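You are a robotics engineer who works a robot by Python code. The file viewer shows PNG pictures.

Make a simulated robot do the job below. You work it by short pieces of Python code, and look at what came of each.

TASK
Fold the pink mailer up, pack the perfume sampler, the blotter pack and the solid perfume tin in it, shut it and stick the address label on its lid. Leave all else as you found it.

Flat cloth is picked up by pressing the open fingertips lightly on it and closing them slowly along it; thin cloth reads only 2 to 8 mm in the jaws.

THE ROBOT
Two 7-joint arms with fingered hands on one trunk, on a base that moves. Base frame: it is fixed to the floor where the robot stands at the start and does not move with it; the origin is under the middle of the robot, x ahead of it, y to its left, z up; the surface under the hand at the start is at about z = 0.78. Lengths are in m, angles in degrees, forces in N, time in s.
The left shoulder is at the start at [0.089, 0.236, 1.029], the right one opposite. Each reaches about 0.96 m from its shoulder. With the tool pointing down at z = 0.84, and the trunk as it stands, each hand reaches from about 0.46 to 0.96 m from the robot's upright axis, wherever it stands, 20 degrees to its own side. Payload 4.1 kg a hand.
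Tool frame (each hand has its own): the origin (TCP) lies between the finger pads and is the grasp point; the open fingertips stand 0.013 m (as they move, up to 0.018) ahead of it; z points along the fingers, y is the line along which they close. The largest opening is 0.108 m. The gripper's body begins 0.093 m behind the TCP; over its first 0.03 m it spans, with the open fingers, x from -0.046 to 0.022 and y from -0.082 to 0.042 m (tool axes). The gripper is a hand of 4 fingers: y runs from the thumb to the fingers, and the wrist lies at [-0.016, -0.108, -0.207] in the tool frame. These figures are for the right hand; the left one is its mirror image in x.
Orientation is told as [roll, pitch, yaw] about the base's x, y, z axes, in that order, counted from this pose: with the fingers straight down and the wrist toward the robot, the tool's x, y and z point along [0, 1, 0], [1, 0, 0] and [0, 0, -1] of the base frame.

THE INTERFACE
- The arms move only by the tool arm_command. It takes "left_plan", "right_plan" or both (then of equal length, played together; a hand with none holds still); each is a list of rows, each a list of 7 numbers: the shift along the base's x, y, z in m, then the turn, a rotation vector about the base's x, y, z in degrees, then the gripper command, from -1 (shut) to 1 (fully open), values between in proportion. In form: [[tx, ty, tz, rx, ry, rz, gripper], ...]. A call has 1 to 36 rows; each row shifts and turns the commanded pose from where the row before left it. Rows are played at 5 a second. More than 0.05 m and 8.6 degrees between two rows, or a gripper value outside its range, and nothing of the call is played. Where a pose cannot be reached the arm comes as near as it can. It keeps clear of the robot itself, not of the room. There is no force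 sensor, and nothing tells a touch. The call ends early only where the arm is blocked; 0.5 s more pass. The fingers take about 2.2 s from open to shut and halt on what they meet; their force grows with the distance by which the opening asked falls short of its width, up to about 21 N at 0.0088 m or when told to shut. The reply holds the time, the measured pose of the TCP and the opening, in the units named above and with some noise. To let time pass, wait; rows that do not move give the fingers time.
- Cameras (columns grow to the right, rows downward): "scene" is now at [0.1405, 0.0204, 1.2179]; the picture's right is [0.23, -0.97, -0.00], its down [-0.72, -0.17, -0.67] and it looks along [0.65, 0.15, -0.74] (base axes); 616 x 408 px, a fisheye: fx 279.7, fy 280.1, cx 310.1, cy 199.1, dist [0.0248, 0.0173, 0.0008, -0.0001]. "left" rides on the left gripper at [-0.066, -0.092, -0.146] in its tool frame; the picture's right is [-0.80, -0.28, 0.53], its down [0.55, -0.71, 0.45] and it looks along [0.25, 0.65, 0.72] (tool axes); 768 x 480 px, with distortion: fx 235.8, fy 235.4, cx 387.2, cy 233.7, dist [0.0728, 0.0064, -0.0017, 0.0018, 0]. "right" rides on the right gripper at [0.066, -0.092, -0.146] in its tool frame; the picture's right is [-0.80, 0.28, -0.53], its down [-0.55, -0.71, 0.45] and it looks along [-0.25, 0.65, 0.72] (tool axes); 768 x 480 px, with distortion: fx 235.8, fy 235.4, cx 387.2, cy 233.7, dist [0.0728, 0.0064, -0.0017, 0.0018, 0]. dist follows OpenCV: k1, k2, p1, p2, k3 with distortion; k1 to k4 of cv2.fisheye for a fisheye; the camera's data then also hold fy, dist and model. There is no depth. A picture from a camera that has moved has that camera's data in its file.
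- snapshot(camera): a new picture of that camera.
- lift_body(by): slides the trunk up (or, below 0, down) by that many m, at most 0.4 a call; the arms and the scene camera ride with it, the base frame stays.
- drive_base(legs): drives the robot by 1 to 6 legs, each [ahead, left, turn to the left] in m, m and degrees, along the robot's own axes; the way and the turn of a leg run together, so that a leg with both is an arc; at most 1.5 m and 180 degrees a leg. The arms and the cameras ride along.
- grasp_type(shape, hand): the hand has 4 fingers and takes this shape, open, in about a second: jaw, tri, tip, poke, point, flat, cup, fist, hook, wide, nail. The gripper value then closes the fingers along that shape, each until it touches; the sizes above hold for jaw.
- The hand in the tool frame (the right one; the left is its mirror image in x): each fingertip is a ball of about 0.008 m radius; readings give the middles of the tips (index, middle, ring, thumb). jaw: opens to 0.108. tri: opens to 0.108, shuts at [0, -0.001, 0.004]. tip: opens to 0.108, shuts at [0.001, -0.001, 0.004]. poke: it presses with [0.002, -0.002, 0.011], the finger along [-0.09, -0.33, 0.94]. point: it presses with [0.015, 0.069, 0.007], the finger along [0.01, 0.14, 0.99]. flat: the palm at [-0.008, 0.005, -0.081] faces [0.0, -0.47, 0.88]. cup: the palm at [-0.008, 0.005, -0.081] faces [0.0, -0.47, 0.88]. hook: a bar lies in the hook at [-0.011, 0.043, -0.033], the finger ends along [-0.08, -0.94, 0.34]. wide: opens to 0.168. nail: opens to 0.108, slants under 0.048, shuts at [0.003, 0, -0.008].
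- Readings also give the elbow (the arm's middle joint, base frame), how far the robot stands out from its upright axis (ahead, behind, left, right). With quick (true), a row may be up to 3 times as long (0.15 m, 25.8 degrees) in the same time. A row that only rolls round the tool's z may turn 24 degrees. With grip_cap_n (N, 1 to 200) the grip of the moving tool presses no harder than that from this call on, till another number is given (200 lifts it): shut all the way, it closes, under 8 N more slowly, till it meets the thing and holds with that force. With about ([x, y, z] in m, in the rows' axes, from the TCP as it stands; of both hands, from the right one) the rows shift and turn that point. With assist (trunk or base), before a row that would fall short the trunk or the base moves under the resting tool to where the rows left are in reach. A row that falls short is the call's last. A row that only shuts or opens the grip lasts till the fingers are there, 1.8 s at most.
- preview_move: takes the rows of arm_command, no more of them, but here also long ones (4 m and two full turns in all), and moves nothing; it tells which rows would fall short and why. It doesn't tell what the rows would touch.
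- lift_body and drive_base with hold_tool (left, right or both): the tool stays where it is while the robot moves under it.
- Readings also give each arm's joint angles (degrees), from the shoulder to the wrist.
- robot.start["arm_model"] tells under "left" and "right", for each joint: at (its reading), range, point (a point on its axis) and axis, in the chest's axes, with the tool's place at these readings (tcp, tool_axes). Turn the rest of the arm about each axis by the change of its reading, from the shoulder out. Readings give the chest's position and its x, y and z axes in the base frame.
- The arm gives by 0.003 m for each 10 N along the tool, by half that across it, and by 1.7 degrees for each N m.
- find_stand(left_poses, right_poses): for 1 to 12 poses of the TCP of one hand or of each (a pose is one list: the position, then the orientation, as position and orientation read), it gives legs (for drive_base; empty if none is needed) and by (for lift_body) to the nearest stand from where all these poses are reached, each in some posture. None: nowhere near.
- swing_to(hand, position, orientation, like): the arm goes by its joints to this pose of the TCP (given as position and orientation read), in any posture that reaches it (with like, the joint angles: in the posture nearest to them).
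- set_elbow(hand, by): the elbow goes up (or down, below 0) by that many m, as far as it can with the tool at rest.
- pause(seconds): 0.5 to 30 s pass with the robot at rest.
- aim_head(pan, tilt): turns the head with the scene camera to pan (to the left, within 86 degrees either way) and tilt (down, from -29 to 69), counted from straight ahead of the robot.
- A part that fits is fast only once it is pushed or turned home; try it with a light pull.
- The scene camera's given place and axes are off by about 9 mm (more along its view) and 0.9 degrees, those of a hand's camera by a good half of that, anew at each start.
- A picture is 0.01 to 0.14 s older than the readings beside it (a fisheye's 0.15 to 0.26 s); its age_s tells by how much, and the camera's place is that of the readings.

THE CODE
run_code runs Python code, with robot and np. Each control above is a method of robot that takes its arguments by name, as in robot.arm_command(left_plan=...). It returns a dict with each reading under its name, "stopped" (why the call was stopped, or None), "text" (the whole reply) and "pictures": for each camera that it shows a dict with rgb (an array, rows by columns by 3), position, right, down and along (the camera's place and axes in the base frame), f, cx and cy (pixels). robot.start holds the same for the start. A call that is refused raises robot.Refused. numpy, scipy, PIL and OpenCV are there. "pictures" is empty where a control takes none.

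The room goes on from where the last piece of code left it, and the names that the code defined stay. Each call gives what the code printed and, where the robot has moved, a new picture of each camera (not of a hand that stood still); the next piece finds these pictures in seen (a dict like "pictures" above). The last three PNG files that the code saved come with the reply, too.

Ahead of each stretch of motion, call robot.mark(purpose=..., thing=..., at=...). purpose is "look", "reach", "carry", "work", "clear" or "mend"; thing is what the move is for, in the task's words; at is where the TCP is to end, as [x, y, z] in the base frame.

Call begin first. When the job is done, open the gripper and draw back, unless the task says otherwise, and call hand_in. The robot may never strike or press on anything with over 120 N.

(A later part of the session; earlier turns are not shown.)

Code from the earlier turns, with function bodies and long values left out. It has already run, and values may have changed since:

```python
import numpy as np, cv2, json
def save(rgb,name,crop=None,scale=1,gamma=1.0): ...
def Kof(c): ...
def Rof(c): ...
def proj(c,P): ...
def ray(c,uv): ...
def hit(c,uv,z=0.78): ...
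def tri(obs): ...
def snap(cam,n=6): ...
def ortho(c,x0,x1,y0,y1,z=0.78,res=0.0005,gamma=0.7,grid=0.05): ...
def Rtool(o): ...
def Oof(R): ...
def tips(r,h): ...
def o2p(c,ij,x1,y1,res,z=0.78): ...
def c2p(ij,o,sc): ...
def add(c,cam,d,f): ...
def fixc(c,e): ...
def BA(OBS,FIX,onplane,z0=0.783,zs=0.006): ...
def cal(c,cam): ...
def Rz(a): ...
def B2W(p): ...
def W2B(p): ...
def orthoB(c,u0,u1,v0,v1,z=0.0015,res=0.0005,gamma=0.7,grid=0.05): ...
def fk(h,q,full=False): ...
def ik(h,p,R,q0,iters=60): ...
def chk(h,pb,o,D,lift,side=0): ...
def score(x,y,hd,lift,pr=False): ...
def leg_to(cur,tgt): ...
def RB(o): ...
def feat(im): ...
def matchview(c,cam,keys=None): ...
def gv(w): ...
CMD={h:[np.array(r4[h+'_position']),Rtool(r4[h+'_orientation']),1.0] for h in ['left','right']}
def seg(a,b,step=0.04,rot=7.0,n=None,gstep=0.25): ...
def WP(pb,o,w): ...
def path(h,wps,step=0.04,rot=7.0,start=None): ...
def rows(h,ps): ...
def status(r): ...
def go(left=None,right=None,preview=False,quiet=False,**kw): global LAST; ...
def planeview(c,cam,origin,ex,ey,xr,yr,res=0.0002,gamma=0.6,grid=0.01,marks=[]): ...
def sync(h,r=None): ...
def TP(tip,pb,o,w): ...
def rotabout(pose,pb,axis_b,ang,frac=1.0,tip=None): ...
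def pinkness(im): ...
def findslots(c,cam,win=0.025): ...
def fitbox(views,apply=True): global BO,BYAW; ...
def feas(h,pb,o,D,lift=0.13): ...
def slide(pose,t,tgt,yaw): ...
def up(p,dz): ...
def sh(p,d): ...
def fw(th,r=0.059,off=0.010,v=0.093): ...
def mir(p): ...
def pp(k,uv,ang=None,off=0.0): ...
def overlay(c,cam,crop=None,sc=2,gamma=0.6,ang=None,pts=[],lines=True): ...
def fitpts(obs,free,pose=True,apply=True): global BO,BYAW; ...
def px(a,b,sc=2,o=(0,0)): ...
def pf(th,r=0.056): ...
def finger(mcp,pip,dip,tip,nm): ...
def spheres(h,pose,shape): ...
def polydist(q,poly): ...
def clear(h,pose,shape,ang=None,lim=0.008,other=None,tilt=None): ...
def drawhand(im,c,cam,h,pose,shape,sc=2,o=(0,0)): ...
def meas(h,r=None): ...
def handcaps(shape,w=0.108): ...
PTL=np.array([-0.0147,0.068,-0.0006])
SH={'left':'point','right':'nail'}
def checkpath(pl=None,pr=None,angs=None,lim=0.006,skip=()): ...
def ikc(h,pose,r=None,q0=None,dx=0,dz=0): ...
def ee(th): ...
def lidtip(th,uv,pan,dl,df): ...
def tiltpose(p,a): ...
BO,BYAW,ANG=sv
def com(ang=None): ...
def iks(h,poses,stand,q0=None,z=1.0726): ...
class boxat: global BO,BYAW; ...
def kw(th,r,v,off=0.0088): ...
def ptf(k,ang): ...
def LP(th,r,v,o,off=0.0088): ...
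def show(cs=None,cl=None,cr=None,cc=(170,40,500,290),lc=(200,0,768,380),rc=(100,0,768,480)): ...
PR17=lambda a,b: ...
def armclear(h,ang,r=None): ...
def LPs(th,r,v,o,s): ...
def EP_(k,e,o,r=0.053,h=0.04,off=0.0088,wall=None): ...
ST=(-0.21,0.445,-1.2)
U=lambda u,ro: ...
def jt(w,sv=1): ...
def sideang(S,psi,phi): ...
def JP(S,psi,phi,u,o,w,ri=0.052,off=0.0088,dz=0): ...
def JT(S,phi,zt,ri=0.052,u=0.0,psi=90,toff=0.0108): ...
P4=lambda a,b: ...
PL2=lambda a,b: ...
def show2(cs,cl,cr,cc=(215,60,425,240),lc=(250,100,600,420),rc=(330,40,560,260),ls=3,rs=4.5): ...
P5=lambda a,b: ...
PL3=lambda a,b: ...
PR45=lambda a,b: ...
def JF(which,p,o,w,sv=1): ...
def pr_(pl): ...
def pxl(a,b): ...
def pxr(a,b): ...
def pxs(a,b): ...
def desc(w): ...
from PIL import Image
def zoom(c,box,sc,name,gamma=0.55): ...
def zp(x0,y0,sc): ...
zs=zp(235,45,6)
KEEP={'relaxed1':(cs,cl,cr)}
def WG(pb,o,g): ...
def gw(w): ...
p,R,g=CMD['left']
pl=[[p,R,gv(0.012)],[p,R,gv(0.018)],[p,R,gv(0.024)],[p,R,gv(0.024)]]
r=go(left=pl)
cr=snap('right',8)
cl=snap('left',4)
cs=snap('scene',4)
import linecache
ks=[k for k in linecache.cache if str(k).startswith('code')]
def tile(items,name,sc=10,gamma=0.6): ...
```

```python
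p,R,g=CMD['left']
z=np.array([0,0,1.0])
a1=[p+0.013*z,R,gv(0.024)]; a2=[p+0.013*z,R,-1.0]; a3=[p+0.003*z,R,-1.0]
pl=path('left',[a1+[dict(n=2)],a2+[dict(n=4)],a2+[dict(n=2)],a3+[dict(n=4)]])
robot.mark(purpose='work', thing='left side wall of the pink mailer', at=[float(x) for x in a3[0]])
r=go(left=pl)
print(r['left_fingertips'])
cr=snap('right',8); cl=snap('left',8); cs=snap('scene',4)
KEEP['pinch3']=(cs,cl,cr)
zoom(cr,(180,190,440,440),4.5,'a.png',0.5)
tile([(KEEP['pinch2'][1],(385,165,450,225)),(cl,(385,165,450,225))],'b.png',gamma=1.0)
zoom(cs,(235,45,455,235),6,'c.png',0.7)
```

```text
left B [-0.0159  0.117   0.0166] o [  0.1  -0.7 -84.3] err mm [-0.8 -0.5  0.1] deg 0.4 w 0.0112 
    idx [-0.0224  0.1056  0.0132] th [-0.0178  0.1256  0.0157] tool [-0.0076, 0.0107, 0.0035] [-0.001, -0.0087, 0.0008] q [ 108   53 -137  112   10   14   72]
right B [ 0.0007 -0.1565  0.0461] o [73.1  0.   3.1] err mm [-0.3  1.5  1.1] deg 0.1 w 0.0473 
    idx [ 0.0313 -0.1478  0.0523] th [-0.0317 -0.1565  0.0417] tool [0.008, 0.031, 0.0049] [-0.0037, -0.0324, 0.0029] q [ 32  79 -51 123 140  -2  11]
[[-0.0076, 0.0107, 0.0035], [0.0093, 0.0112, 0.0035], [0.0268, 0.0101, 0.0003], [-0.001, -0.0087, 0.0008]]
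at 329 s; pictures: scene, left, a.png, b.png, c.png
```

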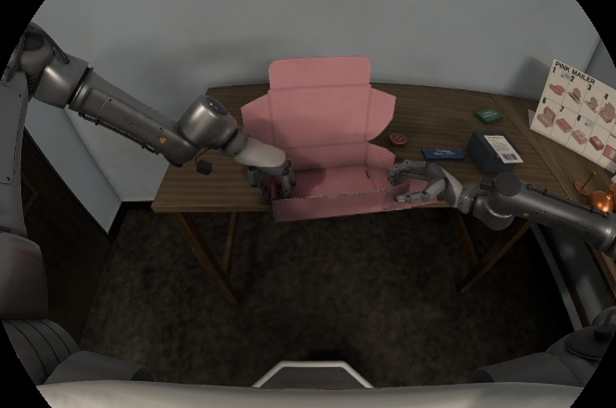

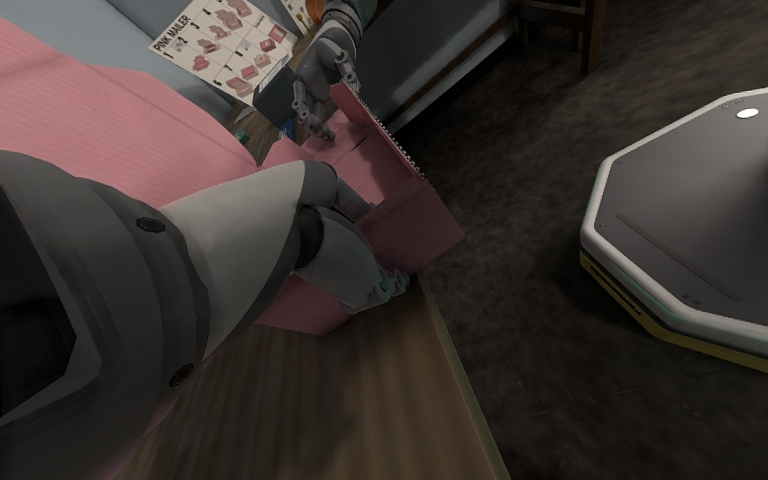

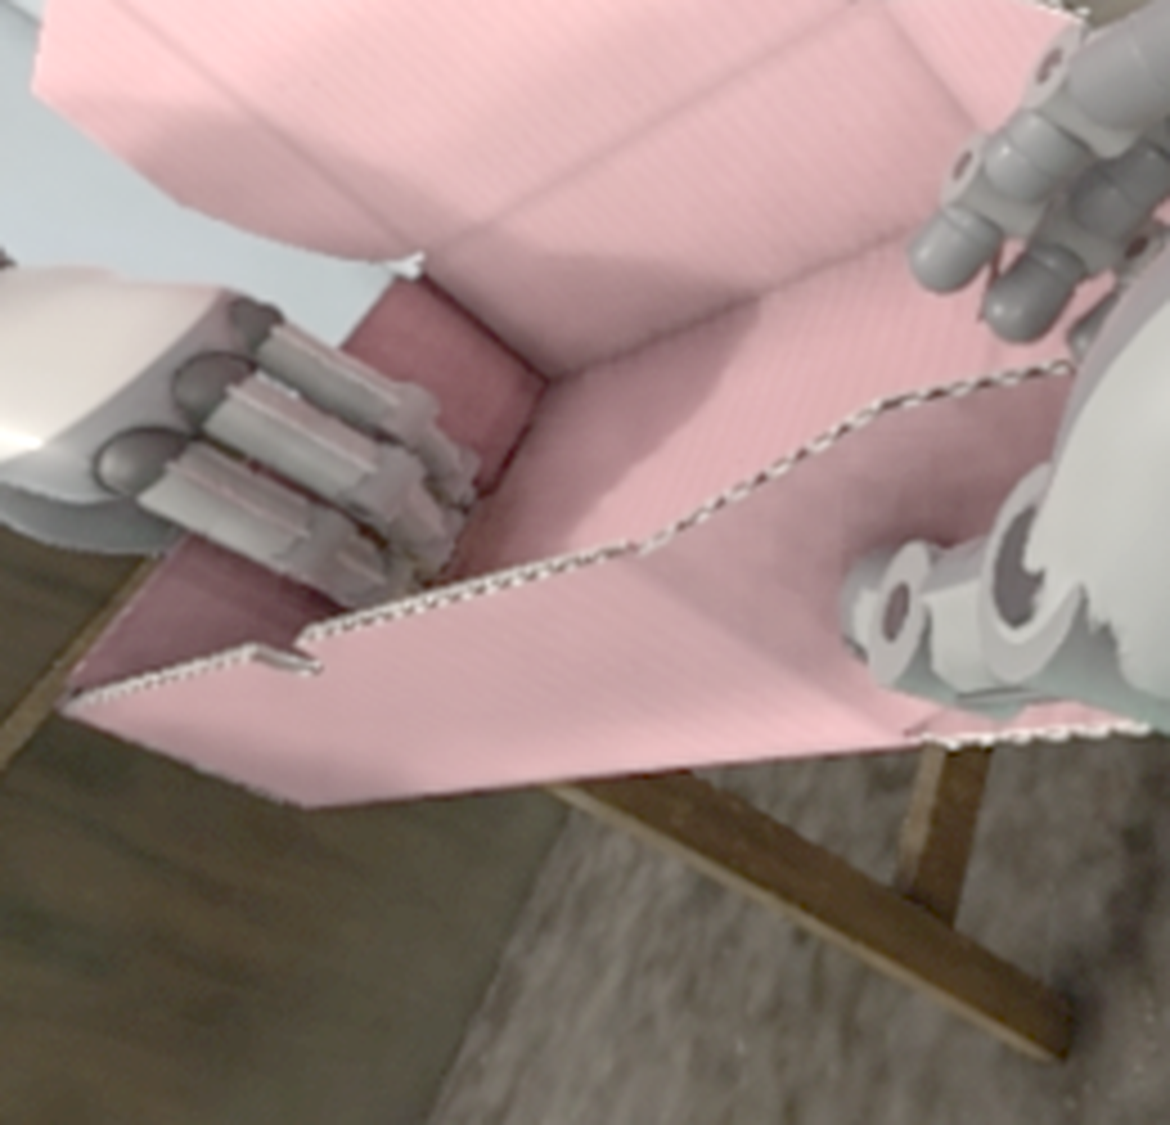

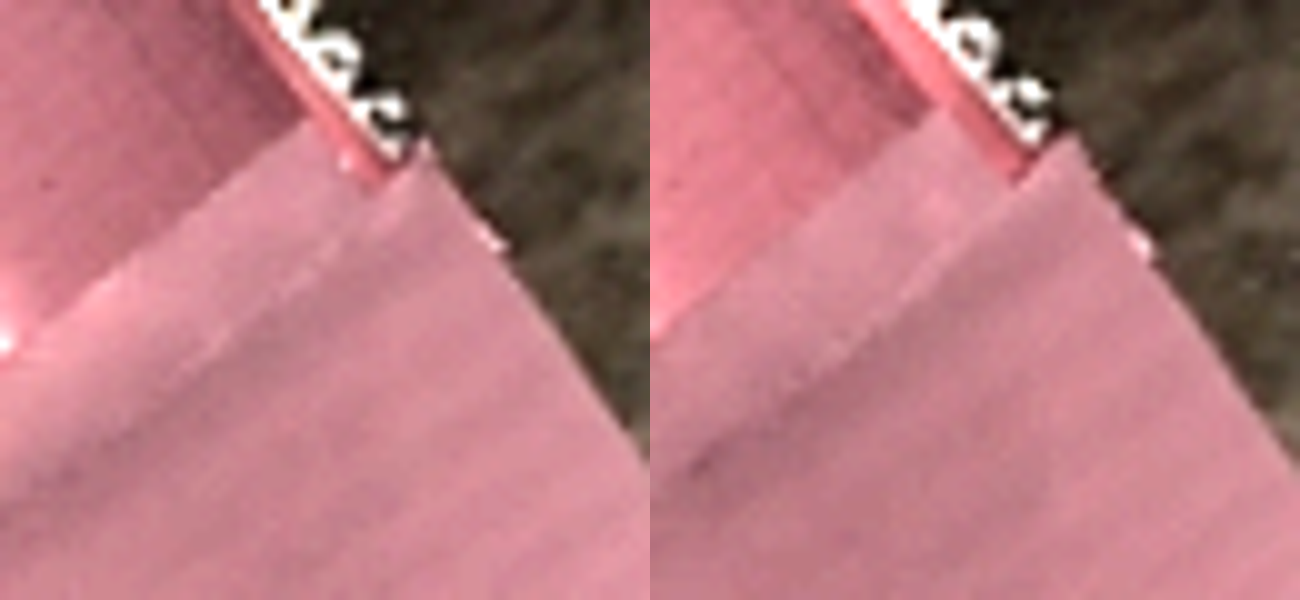

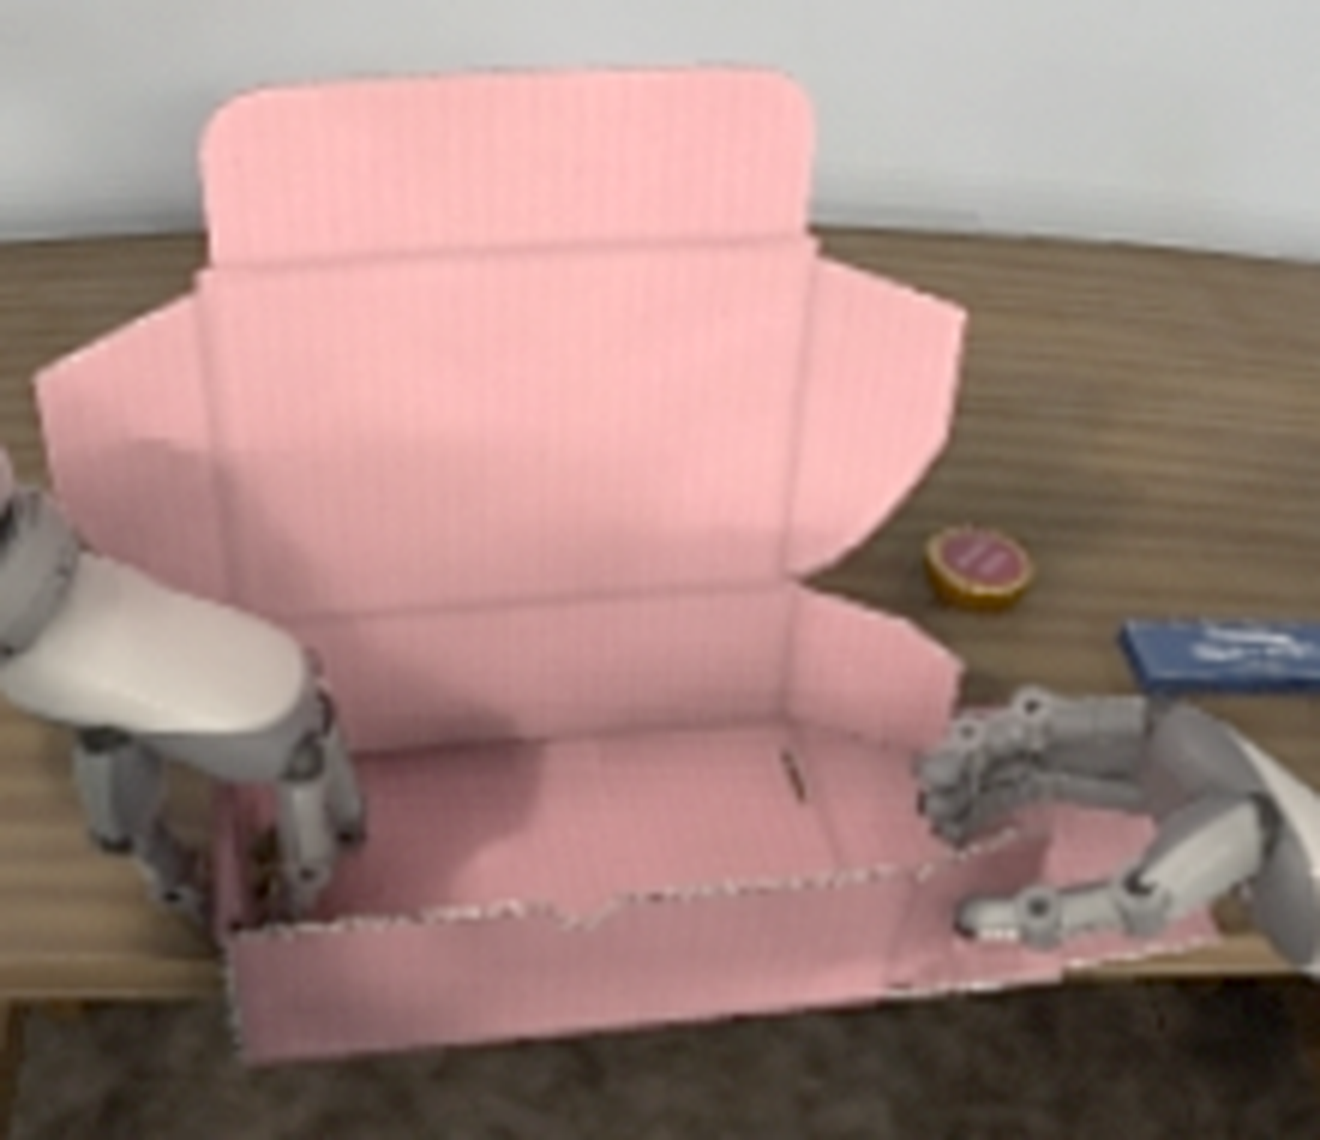

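```python
ANG.update(eFR=20,eKR=20,sL=75,iL=104,F=88,K=87)
BYAW=6; BO=np.array([0.36,0.403,0.78])
zr2=zp(180,190,4.5)
obs=[(cs,'scene','base',(-0.0765,0.1195),zs(245,1062)),
     (cs,'scene','iR',(-0.071,-0.2675),zs(1215,940)),
     (cs,'scene','oR',(-0.078,-0.1915),zs(1062,978)),
     (cs,'scene','F',(-0.1475,0.118),zs(226,938)),
     (cs,'scene','lid',(0.2965,0.11),zs(198,272)),
     (cs,'scene','lid',(0.2965,-0.11),zs(820,239)),
     (cs,'scene','fL',(0.267,0.1715),zs(35,380)),
     (cs,'scene','fR',(0.267,-0.1715),zs(967,313)),
     (cs,'scene','eKR',(0.13,-0.1895),zs(963,665)),
     (cr,'right','F',(-0.1475,0.118),zr2(62,710)),
     (cr,'right','F',(-0.0765,0.118),zr2(308,808)),
     (cr,'right','F',(-0.1475,-0.118),zr2(637,548)),
     (cr,'right','eFR',(-0.143,-0.165),zr2(878,405)),
     ]
fitpts(obs,['K','F','eFR','eKR'],pose=True)
print(BO,BYAW,{k:round(float(v),1) for k,v in ANG.items()})
status(r); print(r['left_position'],r['left_orientation'],r['right_position'])
```

```text
shift mm [0.4 2.1] turn 0.1 {'K': np.float64(86.6), 'F': np.float64(89.7), 'eFR': np.float64(22.8), 'eKR': np.float64(30.0)} res [-0.   0.1  0.1  0.7 -1.2 -0.   0.2 -0.2 -0.3  0.4 -1.1  0.4 -0.2  1.  -1.2  0.1 -0.5 -0.2  2.2  0.7  1.5  0.5 -0.8  1.2  1.5 -0.2]
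[0.3604 0.4051 0.78  ] 6.086912206346889 {'base': 0.0, 'F': 89.7, 'K': 86.6, 'lid': -3.0, 'T': 0.0, 'eFL': 90.0, 'eKL': 90.0, 'oL': 90.3, 'sL': 75.0, 'iL': 104.0, 'fL': 13.4, 'eFR': 22.8, 'eKR': 30.0, 'oR': 0.0, 'sR': 0.0, 'iR': 0.0, 'fR': 0.0, 'tilt': 0.0, 'rock': 0.0}
left B [-0.0145  0.1173  0.0166] o [  0.1  -0.7 -93.5] err mm [-0.8 -0.4  0.1] deg 0.4 w 0.0112 
    idx [-0.0228  0.107   0.0132] th [-0.015   0.126   0.0157] tool [-0.0076, 0.0107, 0.0035] [-0.001, -0.0087, 0.0008] q [ 108   53 -137  112   10   14   72]
right B [-0.0417 -0.1554  0.0461] o [73.1  0.  -6.1] err mm [-0.   1.5  1.1] deg 0.1 w 0.0473 
    idx [-0.0101 -0.1517  0.0523] th [-0.0737 -0.1503  0.0417] tool [0.008, 0.031, 0.0049] [-0.0037, -0.0324, 0.0029] q [ 32  79 -51 123 140  -2  11]
[0.3335, 0.5202, 0.7966] [0.1, -0.7, -87.4] [0.3354, 0.2462, 0.8261]
at 329 s; pictures: none, as the robot has not moved
```

```python
BO0,BYAW0=BO.copy(),BYAW
BO=np.array([0.3897,0.4063,0.78]); BYAW=-8.5
Lt=WP((-0.0145,0.1173,0.0135),(0,-1,-95.5),0.0)
print(Lt[0],Oof(Lt[1]),iks('left',[Lt],ST))
PTR=np.array(PTL)*[-1,1,1]; print(PTR)
Lc=[Lt[0],Lt[1],gv(0.006)]
for o in [(0,-12,45),(0,-20,55),(0,-20,70),(-10,-20,70),(-15,-15,70),(-20,-20,80),(-10,-10,55),(0,-25,45),(-15,-25,60)]:
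    w=TP(PTR,(-0.058,0.1145,0.082),o,0.108)
    x=iks('right',[w],ST,np.array([80,61,-83,138,71,-43,18]))[0]
    print(o,clear('right',w,'point',lim=0.012,other=('left',Lc,'jaw')),x)
```

```text
[0.3927 0.5245 0.7935] [   0.   -1. -104.] [(array([  90,   51, -112,   83,  -26,   46,   88]), np.float64(0.0), 34, array([0.23, 0.85, 1.14]))]
[ 0.0147  0.068  -0.0006]
(0, -12, 45) {'sL:i3': -1, 'iL:i3': -1, 'oL:i3': 2, 'eFL:i3': 5, 'sL:i2': 12, 'iL:i2': 12, 'HAND:i2-palm': 17} (array([ 66,  41, -78, 135,  24, -74,  75]), np.float64(0.0), 9, array([0.21, 0.04, 0.99]))
(0, -20, 55) {'sL:i3': -1, 'iL:i3': -1, 'oL:i3': 2, 'eFL:i3': 5, 'F:m2': 6, 'F:m3': 7, 'sL:i2': 11, 'iL:i2': 11, 'HAND:m1-i1': 16} (array([ 56,  44, -73, 133,  17, -58,  62]), np.float64(0.0), 11, array([0.17, 0.  , 0.95]))
(0, -20, 70) {'sL:i3': -1, 'iL:i3': -1, 'oL:i3': 2, 'eFL:i3': 5, 'HAND:m1-i1': 5, 'F:t1': 8, 'F:t2': 10, 'sL:i2': 11, 'iL:i2': 11} (array([ 59,  50, -73, 128,  35, -39,  44]), np.float64(0.0), 16, array([ 0.17, -0.02,  0.98]))
(-10, -20, 70) {'sL:i3': -1, 'iL:i3': -1, 'oL:i3': 2, 'eFL:i3': 5, 'F:t1': 9, 'HAND:m1-i1': 10, 'F:t2': 11, 'sL:i2': 11, 'iL:i2': 11} (array([ 58,  47, -74, 131,  22, -49,  47]), np.float64(0.0), 13, array([ 0.17, -0.01,  0.97]))
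(-15, -15, 70) {'sL:i3': -1, 'iL:i3': -1, 'oL:i3': 2, 'eFL:i3': 5, 'sL:i2': 11, 'iL:i2': 11, 'HAND:m1-i1': 12} (array([ 64,  46, -77, 132,  23, -57,  48]), np.float64(0.0), 11, array([0.19, 0.  , 0.99]))
(-20, -20, 80) {'sL:i3': -1, 'iL:i3': -1, 'oL:i3': 2, 'eFL:i3': 5, 'F:t1': 8, 'HAND:m1-i1': 9, 'F:t2': 10, 'sL:i2': 10, 'iL:i2': 10} (array([ 59,  48, -75, 130,  19, -45,  38]), np.float64(0.0), 14, array([ 0.17, -0.01,  0.97]))
(-10, -10, 55) {'sL:i3': -1, 'iL:i3': -1, 'oL:i3': 2, 'eFL:i3': 5, 'sL:i2': 11, 'iL:i2': 11, 'HAND:i2-palm': 18} (array([ 71,  42, -80, 134,  27, -72,  65]), np.float64(0.0), 9, array([0.21, 0.04, 1.02]))
(0, -25, 45) {'sL:i3': -1, 'iL:i3': -1, 'oL:i3': 2, 'eFL:i3': 5, 'F:m2': 6, 'F:r2': 8, 'F:m3': 8, 'F:r3': 9, 'sL:i2': 10, 'iL:i2': 10, 'HAND:i2-palm': 18} (array([ 50,  38, -73, 134,   2, -70,  69]), np.float64(0.0), 10, array([0.16, 0.03, 0.89]))
(-15, -25, 60) {'sL:i3': -1, 'iL:i3': -1, 'oL:i3': 2, 'F:m2': 5, 'eFL:i3': 5, 'F:m3': 6, 'sL:i2': 10, 'iL:i2': 10, 'F:t2': 11, 'F:t1': 11, 'HAND:i2-palm': 20} (array([ 52,  40, -75, 133,   1, -65,  56]), np.float64(0.0), 11, array([0.16, 0.02, 0.91]))
at 329 s; pictures: none, as the robot has not moved
```

```python
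def WW(p,o,g): return [np.array(p,float),Rtool(o),g]
g0=CMD['right'][2]
r1=WW((0.333,0.185,0.852),(68,0,3),g0); r2=WW((0.305,0.205,0.925),(42,-4,20),g0); r3=WW((0.285,0.30,0.935),(14,-10,38),g0)
pr=path('right',[r1,r2,r3],step=0.032,rot=7.5)
p,R,g=CMD['left']
l0=[p+[0,0,-0.0025],R,g]
pl=path('left',[l0+[dict(n=3)],[Lt[0]+[0,0,0.0005],Lt[1],g,dict(n=8)]])
print(len(pl),len(pr))
go(left=pl,right=pr,preview=True)
robot.mark(purpose='carry', thing='pink mailer', at=[float(x) for x in Lt[0]])
r=go(left=pl,right=pr)
r=robot.grasp_type(shape='point',hand='right'); LAST=r; SH['right']='point'; CMD['right'][2]=1.0
ANG.update(eFR=20,eKR=30)
cs=snap('scene',4); cl=snap('left',4); cr=snap('right',4)
show(cs,cl,cr)
```

```text
11 13
13 rows; every row is in reach
left fingertips at the last pose, as now bent (base frame): [[0.381, 0.516, 0.791], [0.398, 0.512, 0.792], [0.416, 0.508, 0.795], [0.393, 0.534, 0.793]]
right fingertips at the last pose, as now bent (base frame): [[0.302, 0.327, 0.939], [0.314, 0.313, 0.934], [0.325, 0.3, 0.935], [0.26, 0.279, 0.926]]
left B [-0.0149  0.1171  0.0166] o [  0.   -1.1 -95.6] err mm [-0.4 -0.2  2.6] deg 0.1 w 0.0106 
    idx [-0.0246  0.1066  0.0122] th [-0.015   0.1258  0.0156] tool [-0.0087, 0.0113, 0.0046] [-0.001, -0.0087, 0.0008] q [ 103   47 -133   89    0   39   70]
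right B [-0.0891 -0.1211  0.154 ] o [ 14.2 -10.1  46.7] err mm [-1.2 -0.5 -1. ] deg 0.3 w 0.0473 
    idx [-0.0743 -0.0924  0.1567] th [-0.1084 -0.1458  0.1447] tool [0.008, 0.031, 0.0049] [-0.0037, -0.0324, 0.0029] q [ 52  77 -46 144  67 -49  50]
at 335 s; pictures: scene, right, left, a.png, b.png, c.png
```

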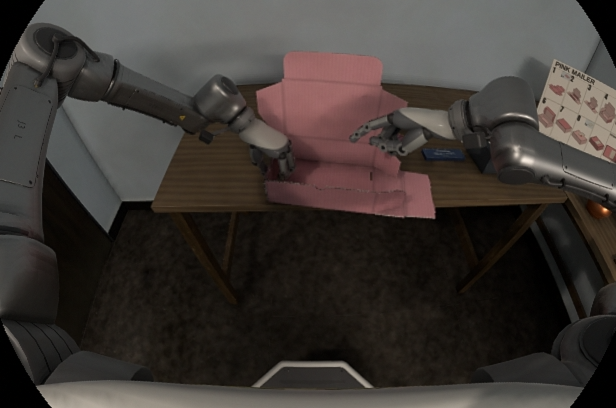

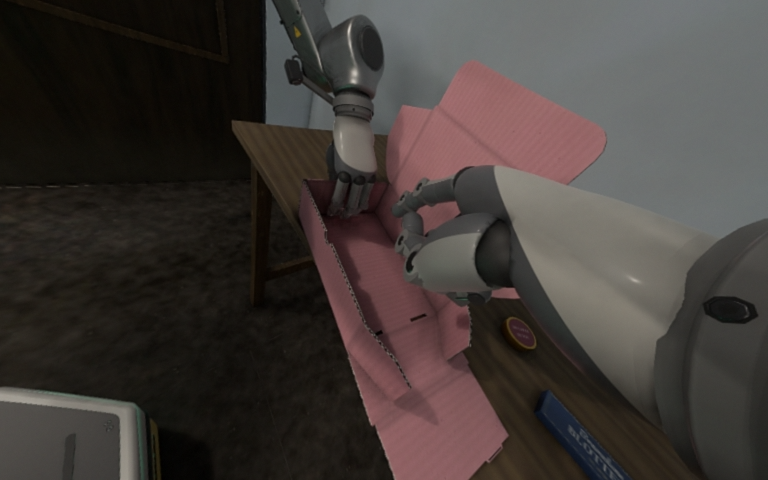

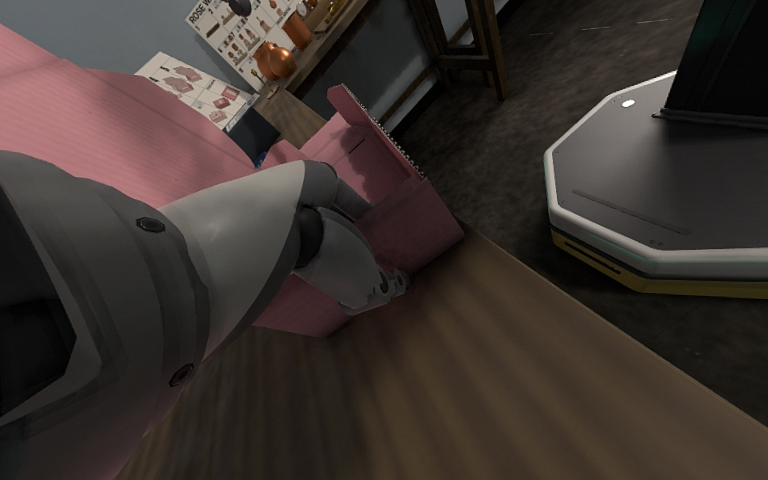

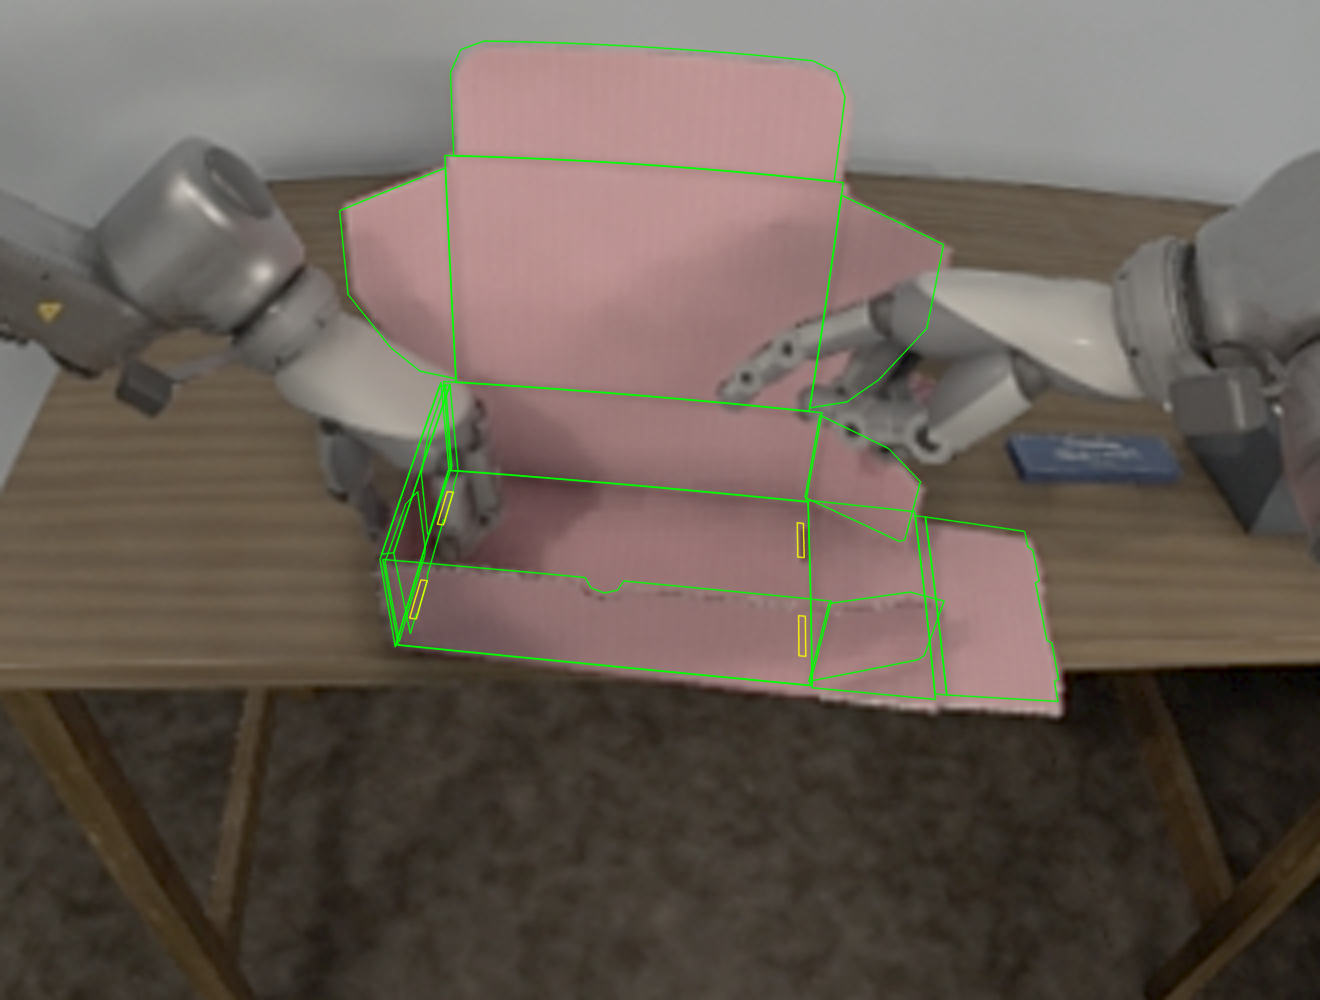

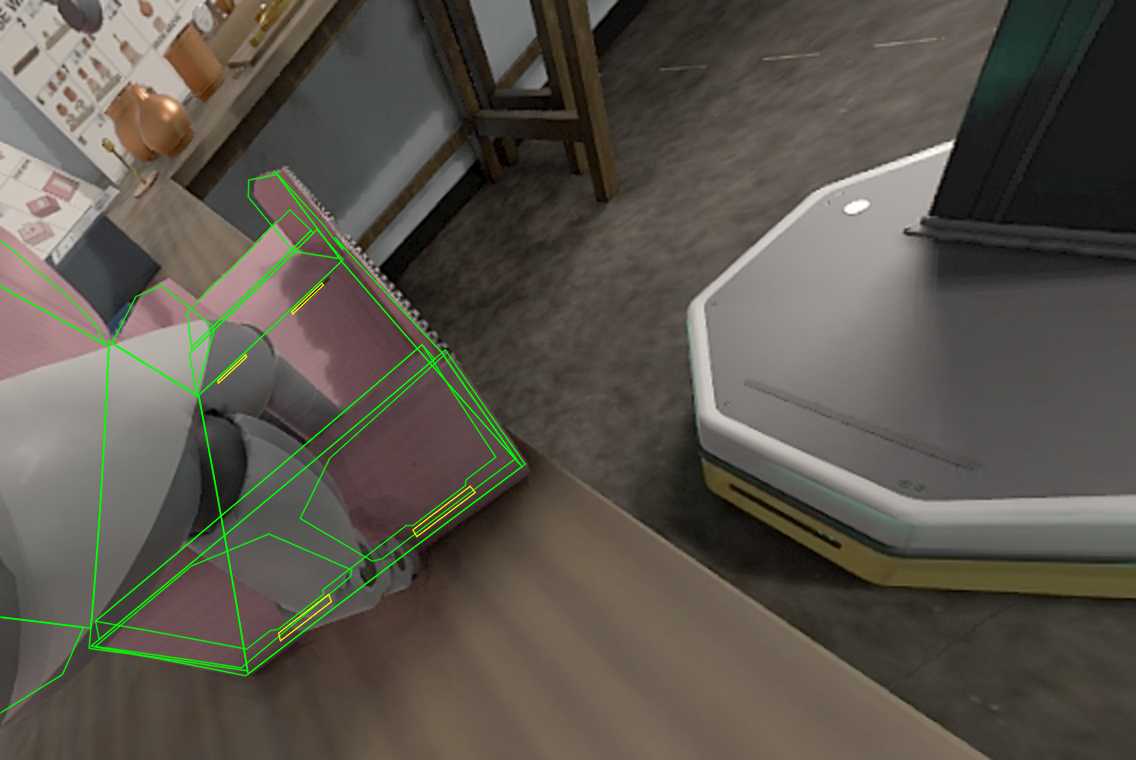

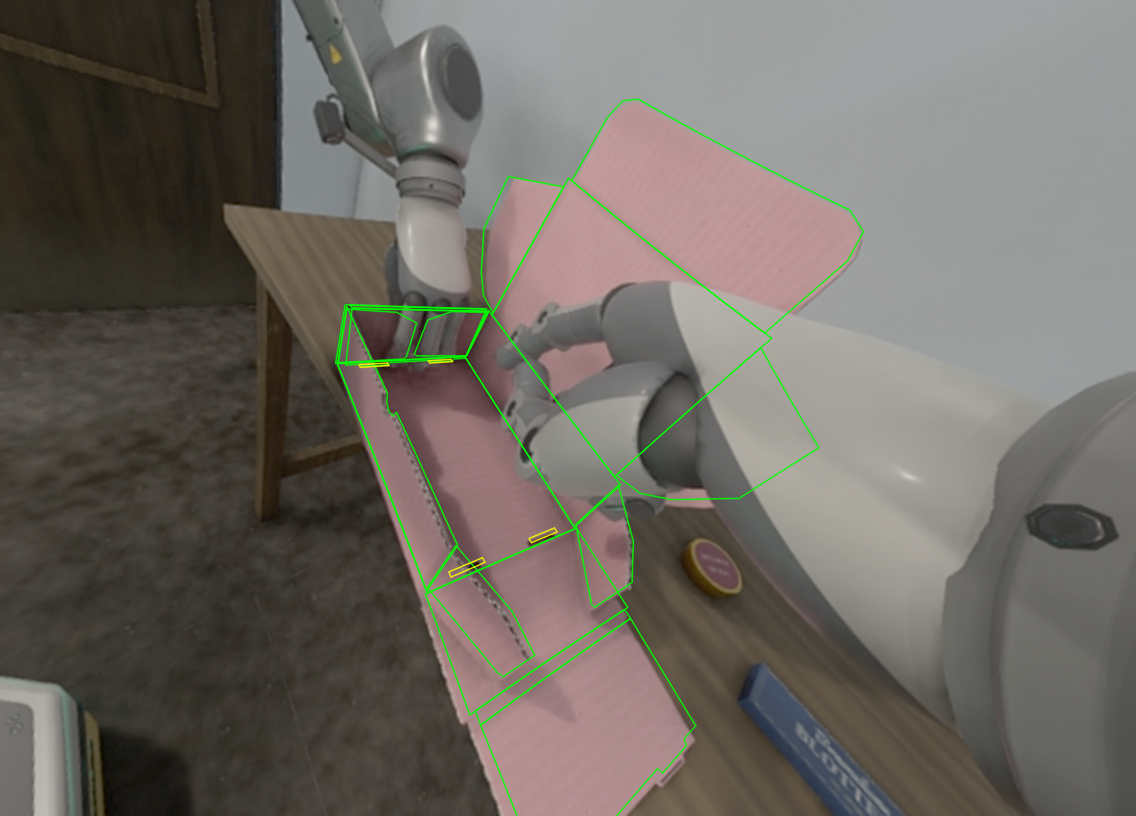

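```python
obs=[(cs,'scene','base',(-0.0765,0.1195),pxs(398,650)),
     (cs,'scene','iR',(-0.071,-0.2675),pxs(1062,715)),
     (cs,'scene','oR',(-0.078,-0.1915),pxs(937,711)),
     (cs,'scene','F',(-0.1475,0.118),pxs(381,566)),
     (cs,'scene','fL',(0.267,0.1715),pxs(342,207)),
     (cs,'scene','fR',(0.267,-0.1715),pxs(952,250)),
     (cl,'left','oL',(-0.078,0.1195),pxl(528,470)),
     (cl,'left','oL',(-0.078,0.1915),pxl(452,355)),
     (cl,'left','F',(-0.1475,-0.118),pxl(285,168)),
     (cr,'right','oR',(-0.078,-0.1915),pxr(464,722)),
     (cr,'right','iR',(0.071,-0.2675),pxr(695,742)),
     (cr,'right','F',(-0.1475,0.118),pxr(346,308)),
     ]
fitpts(obs,['K','F'],pose=True)
print(BO,BYAW); status(r)
o=(-5,-13,56)
s0=TP(PTR,(-0.068,0.050,0.125),(0,-12,54),0.108)
s1=TP(PTR,(-0.058,0.1135,0.094),o,0.108)
pr=path('right',[s0,s1],step=0.03,rot=7)
for w,x in zip(pr,iks('right',pr,ST)): print(clear('right',w,'point',lim=0.012,other=('left',[*CMD['left'][:2],gv(0.006)],'jaw')),x)
go(right=pr,preview=True)
```

```text
shift mm [-3.  -0.9] turn -1.4 {'K': np.float64(86.8), 'F': np.float64(89.4)} res [-1.2 -1.8 -1.1 -0.7 -0.9 -0.8 -0.3 -2.   0.4  0.4 -0.6  0.  -1.6 -2.9 -3.5 -2.6 -2.1 -2.6 -3.5 -0.9 -2.1 -2.2 -0.4 -1.5]
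[0.3867 0.4054 0.78  ] -9.87721547241916
left B [-0.0149  0.1178  0.0165] o [ -0.1  -1.1 -94.2] err mm [-0.4 -0.5  2.5] deg 0.2 w 0.0118 
    idx [-0.0244  0.1071  0.0121] th [-0.0153  0.1265  0.0155] tool [-0.0087, 0.0113, 0.0046] [-0.001, -0.0087, 0.0008] q [ 103   47 -133   89    0   40   70]
right B [-0.0832 -0.1219  0.1545] o [ 14.2 -10.1  48. ] err mm [-1.1 -0.6 -0.5] deg 0.3 w 0.0 
    idx [-0.0487 -0.0612  0.1711] th [-0.0648 -0.0955  0.1905] tool [0.0156, 0.07, -0.0006] [0.0112, 0.0377, -0.028] q [ 52  77 -46 144  68 -50  50]
{} (array([ 53,  70, -49, 142,  58, -55,  53]), np.float64(24.3), 2, array([ 0.08, -0.12,  1.04]))
{} (array([ 55,  64, -54, 142,  50, -60,  56]), np.float64(25.4), 2, array([ 0.11, -0.09,  1.02]))
{} (array([ 58,  59, -60, 142,  43, -63,  59]), np.float64(20.1), 2, array([ 0.13, -0.07,  1.01]))
{} (array([ 62,  54, -66, 142,  36, -66,  61]), np.float64(8.4), 2, array([ 0.16, -0.04,  1.01]))
{'HAND:i3-palm': 23} (array([ 64,  51, -70, 140,  33, -67,  63]), np.float64(0.0), 3, array([ 0.18, -0.02,  1.01]))
{'HAND:i3-palm': 13} (array([ 65,  47, -73, 138,  29, -67,  64]), np.float64(0.0), 6, array([0.19, 0.  , 1.  ]))
{'sL:i3': 11, 'iL:i3': 11, 'HAND:i3-palm': 15} (array([ 66,  44, -76, 135,  27, -68,  64]), np.float64(0.0), 9, array([0.2 , 0.02, 1.  ]))
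7 rows; every row is in reach
right fingertips at the last pose, as now bent (base frame): [[0.348, 0.53, 0.875], [0.302, 0.45, 0.915], [0.309, 0.437, 0.918], [0.323, 0.501, 0.895]]
at 335 s; pictures: scene
```

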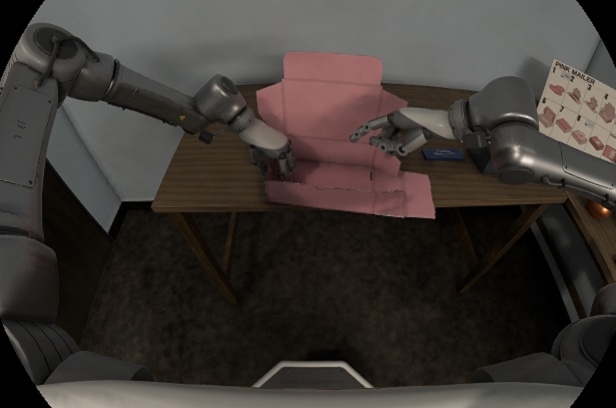

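```python
PTR=np.array([0.0153,0.0692,-0.0006])
sa=TP(PTR,(-0.030,-0.010,0.150),(8,-6,58),0.108)
s0=TP(PTR,(-0.052,0.060,0.120),(0,-10,60),0.108)
o=(-5,-13,58)
s1=TP(PTR,(-0.058,0.1135,0.094),o,0.108)
pr=path('right',[sa,s0,s1],step=0.03,rot=7)
for w,x in zip(pr,iks('right',pr,ST)): print(clear('right',w,'point',lim=0.012,other=('left',[*CMD['left'][:2],gv(0.006)],'jaw')),x)
robot.mark(purpose='reach', thing='left side wall of the pink mailer', at=[float(x) for x in s1[0]])
r=go(right=pr)
cs=snap('scene',4); cl=snap('left',6); cr=snap('right',6)
KEEP['pre']=(cs,cl,cr)
show2(cs,cl,cr,lc=(330,120,500,280),ls=6,rc=(330,120,500,290),rs=6)
```

```text
{} (array([ 56,  70, -49, 140,  69, -54,  44]), np.float64(0.0), 4, array([ 0.09, -0.11,  1.05]))
{} (array([ 61,  65, -53, 135,  71, -57,  38]), np.float64(0.0), 9, array([ 0.12, -0.09,  1.05]))
{} (array([ 61,  61, -56, 136,  62, -58,  42]), np.float64(0.0), 7, array([ 0.13, -0.07,  1.04]))
{} (array([ 61,  58, -59, 137,  54, -60,  46]), np.float64(0.0), 6, array([ 0.15, -0.06,  1.02]))
{'HAND:i3-i1': 23} (array([ 62,  54, -63, 137,  46, -61,  50]), np.float64(0.0), 6, array([ 0.16, -0.04,  1.01]))
{'HAND:i3-palm': 11} (array([ 63,  51, -67, 137,  40, -63,  53]), np.float64(0.0), 7, array([ 0.17, -0.02,  1.  ]))
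{'HAND:i3-palm': 7} (array([ 63,  47, -70, 136,  34, -65,  57]), np.float64(0.0), 8, array([ 0.18, -0.  ,  1.  ]))
{'sL:i3': 11, 'iL:i3': 11, 'HAND:i3-palm': 15} (array([ 64,  44, -73, 134,  28, -67,  59]), np.float64(0.0), 9, array([0.19, 0.02, 0.99]))
left B [-0.0148  0.1182  0.0164] o [ -0.1  -1.1 -94.2] err mm [-0.3 -0.1  2.4] deg 0.2 w 0.0117 
    idx [-0.0243  0.1075  0.012 ] th [-0.0152  0.1269  0.0154] tool [-0.0087, 0.0113, 0.0046] [-0.001, -0.0087, 0.0008] q [ 103   47 -133   89    0   40   70]
right B [-0.0827  0.0484  0.0807] o [ -4.9 -13.   58.1] err mm [-1.9  0.3  1.5] deg 0.1 w 0.1038 
    idx [-0.0606  0.1118  0.0952] th [-0.0798  0.0787  0.1158] tool [0.0147, 0.0671, -0.0006] [0.0111, 0.0344, -0.0291] q [ 59  41 -66 136  30 -72  54]
at 337 s; pictures: scene, right, a.png, b.png, c.png
```

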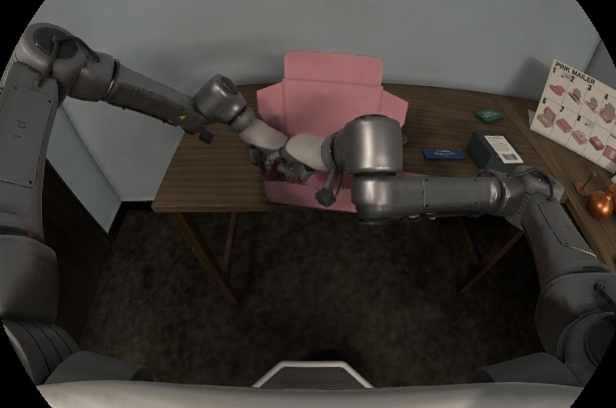

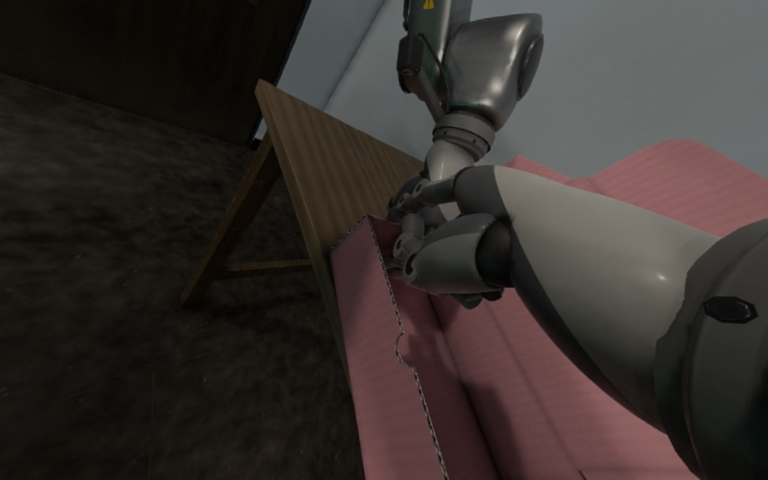

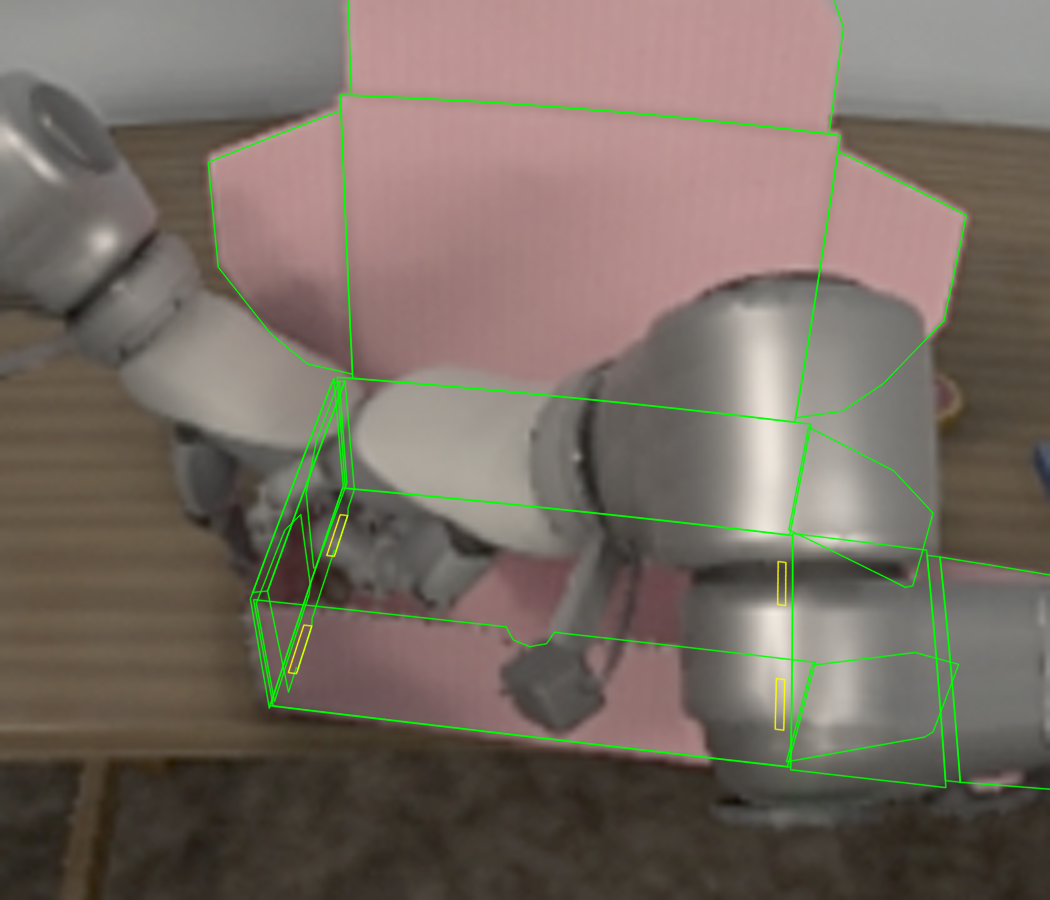

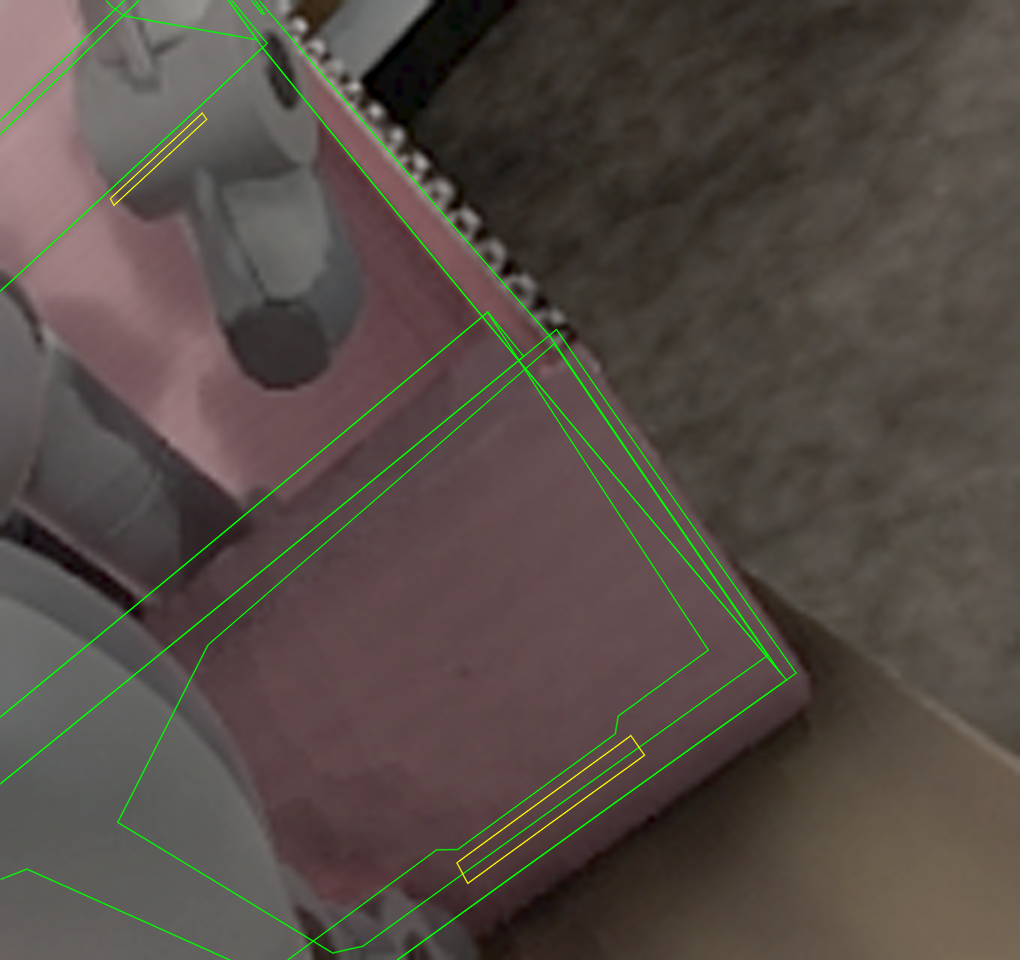

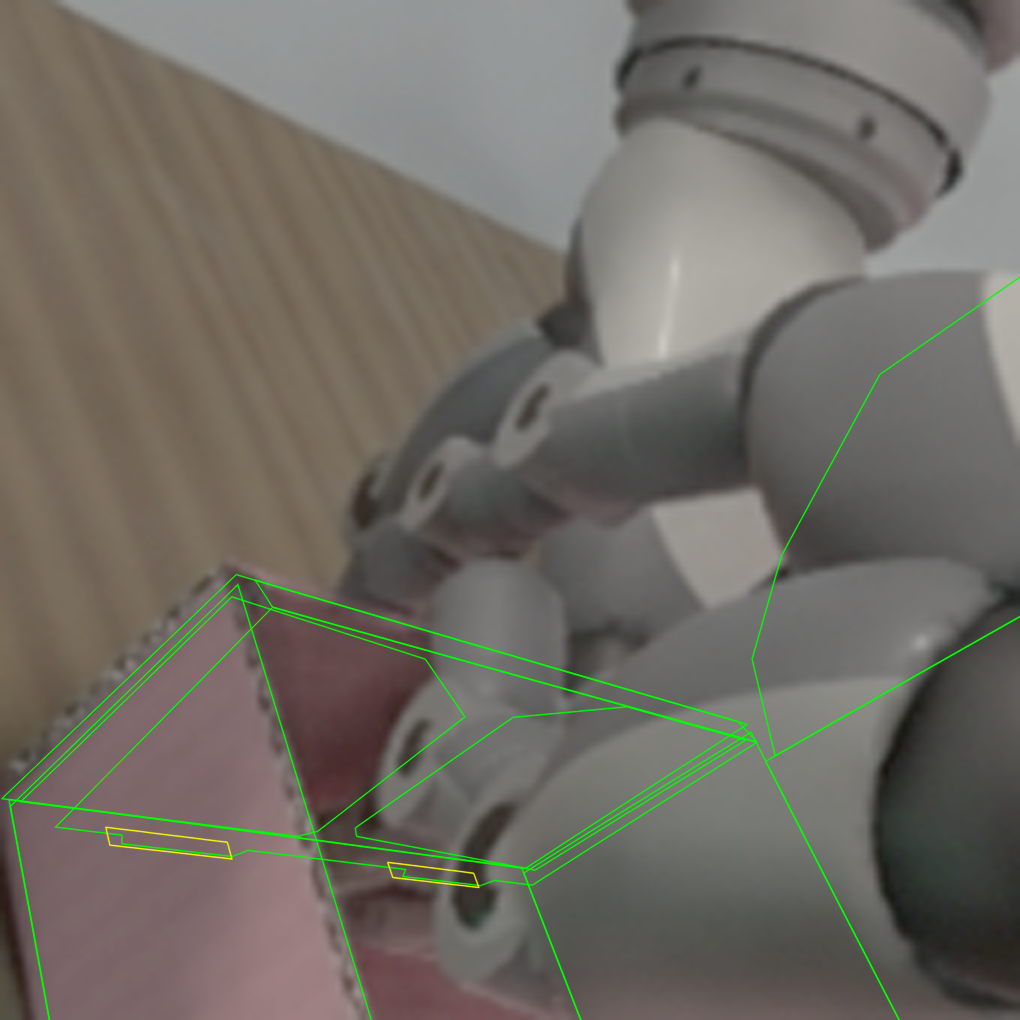

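```python
CL=cal(cl,'left'); CR=cal(cr,'right')
zl3=zp(330,120,6)
for nm,a,b in [('outer corner',(582,348),(228,568)),('inner corner',(487,322),(268,605)),('tip',(285,325),(385,572))]:
    P=tri([CL,CR],[zl3(*a),zl3(*b)]) if tri.__code__.co_argcount==2 else tri([(CL,zl3(*a)),(CR,zl3(*b))])
    print(nm,P if isinstance(P,tuple) else '', np.round(W2B(P[0] if isinstance(P,tuple) else P),4))
t=tips(r,'right')[0]
print(np.round(W2B(t),4),(proj(CL,t)-[330,120]+.5)*6,(proj(CR,t)-[330,120]+.5)*6)
```

```text
outer corner (array([0.3303, 0.5386, 0.8515]), [0.0005217359380043639, 0.0005217359380042134]) [-0.0784  0.1215  0.0715]
inner corner (array([0.3336, 0.5295, 0.8541]), [0.0003565919372845056, 0.00035659193728456595]) [-0.0736  0.1131  0.0741]
tip (array([0.3479, 0.527 , 0.8686]), [0.001357776092194757, 0.0013577760921947323]) [-0.0591  0.1132  0.0886]
[-0.0606  0.1118  0.0952] [[267.2051 263.6425]] [[417.9272 553.1187]]
at 337 s; pictures: none, as the robot has not moved
```

```python
p,R,g=CMD['right']; Rb=Rz(BYAW)
s2=[p+Rb@[0.001,0.0037,-0.011],R,g]; s3=[p+Rb@[0.001,0.0037,-0.025],R,g]
pr=path('right',[s2+[dict(n=2)],s3+[dict(n=5)]])
robot.mark(purpose='work', thing='left side wall of the pink mailer', at=[float(x) for x in s3[0]])
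r=go(right=pr)
cs=snap('scene',2); cl=snap('left',8); cr=snap('right',8)
KEEP['press1']=(cs,cl,cr)
tile([(KEEP['pre'][1],(365,150,445,220)),(cl,(365,150,445,220)),(KEEP['pre'][2],(350,185,430,255)),(cr,(350,185,430,255))],'a.png',sc=8,gamma=0.8)
```

```text
left B [-0.0147  0.1182  0.0164] o [  0.   -1.1 -94.2] err mm [-0.2 -0.1  2.4] deg 0.1 w 0.0113 
    idx [-0.0242  0.1075  0.012 ] th [-0.0151  0.127   0.0154] tool [-0.0087, 0.0113, 0.0046] [-0.001, -0.0087, 0.0008] q [ 103   47 -133   89    0   40   70]
right B [-0.0813  0.0515  0.0598] o [ -4.8 -14.4  58.1] err mm [-1.5 -0.3  5.6] deg 1.4 w 0.0003 
    idx [-0.0575  0.1214  0.0785] th [-0.0789  0.081   0.0955] tool [0.0166, 0.0743, -0.0016] [0.0111, 0.0344, -0.0291] q [ 56  40 -67 134  25 -70  53]
at 339 s; pictures: scene, right, a.png
```

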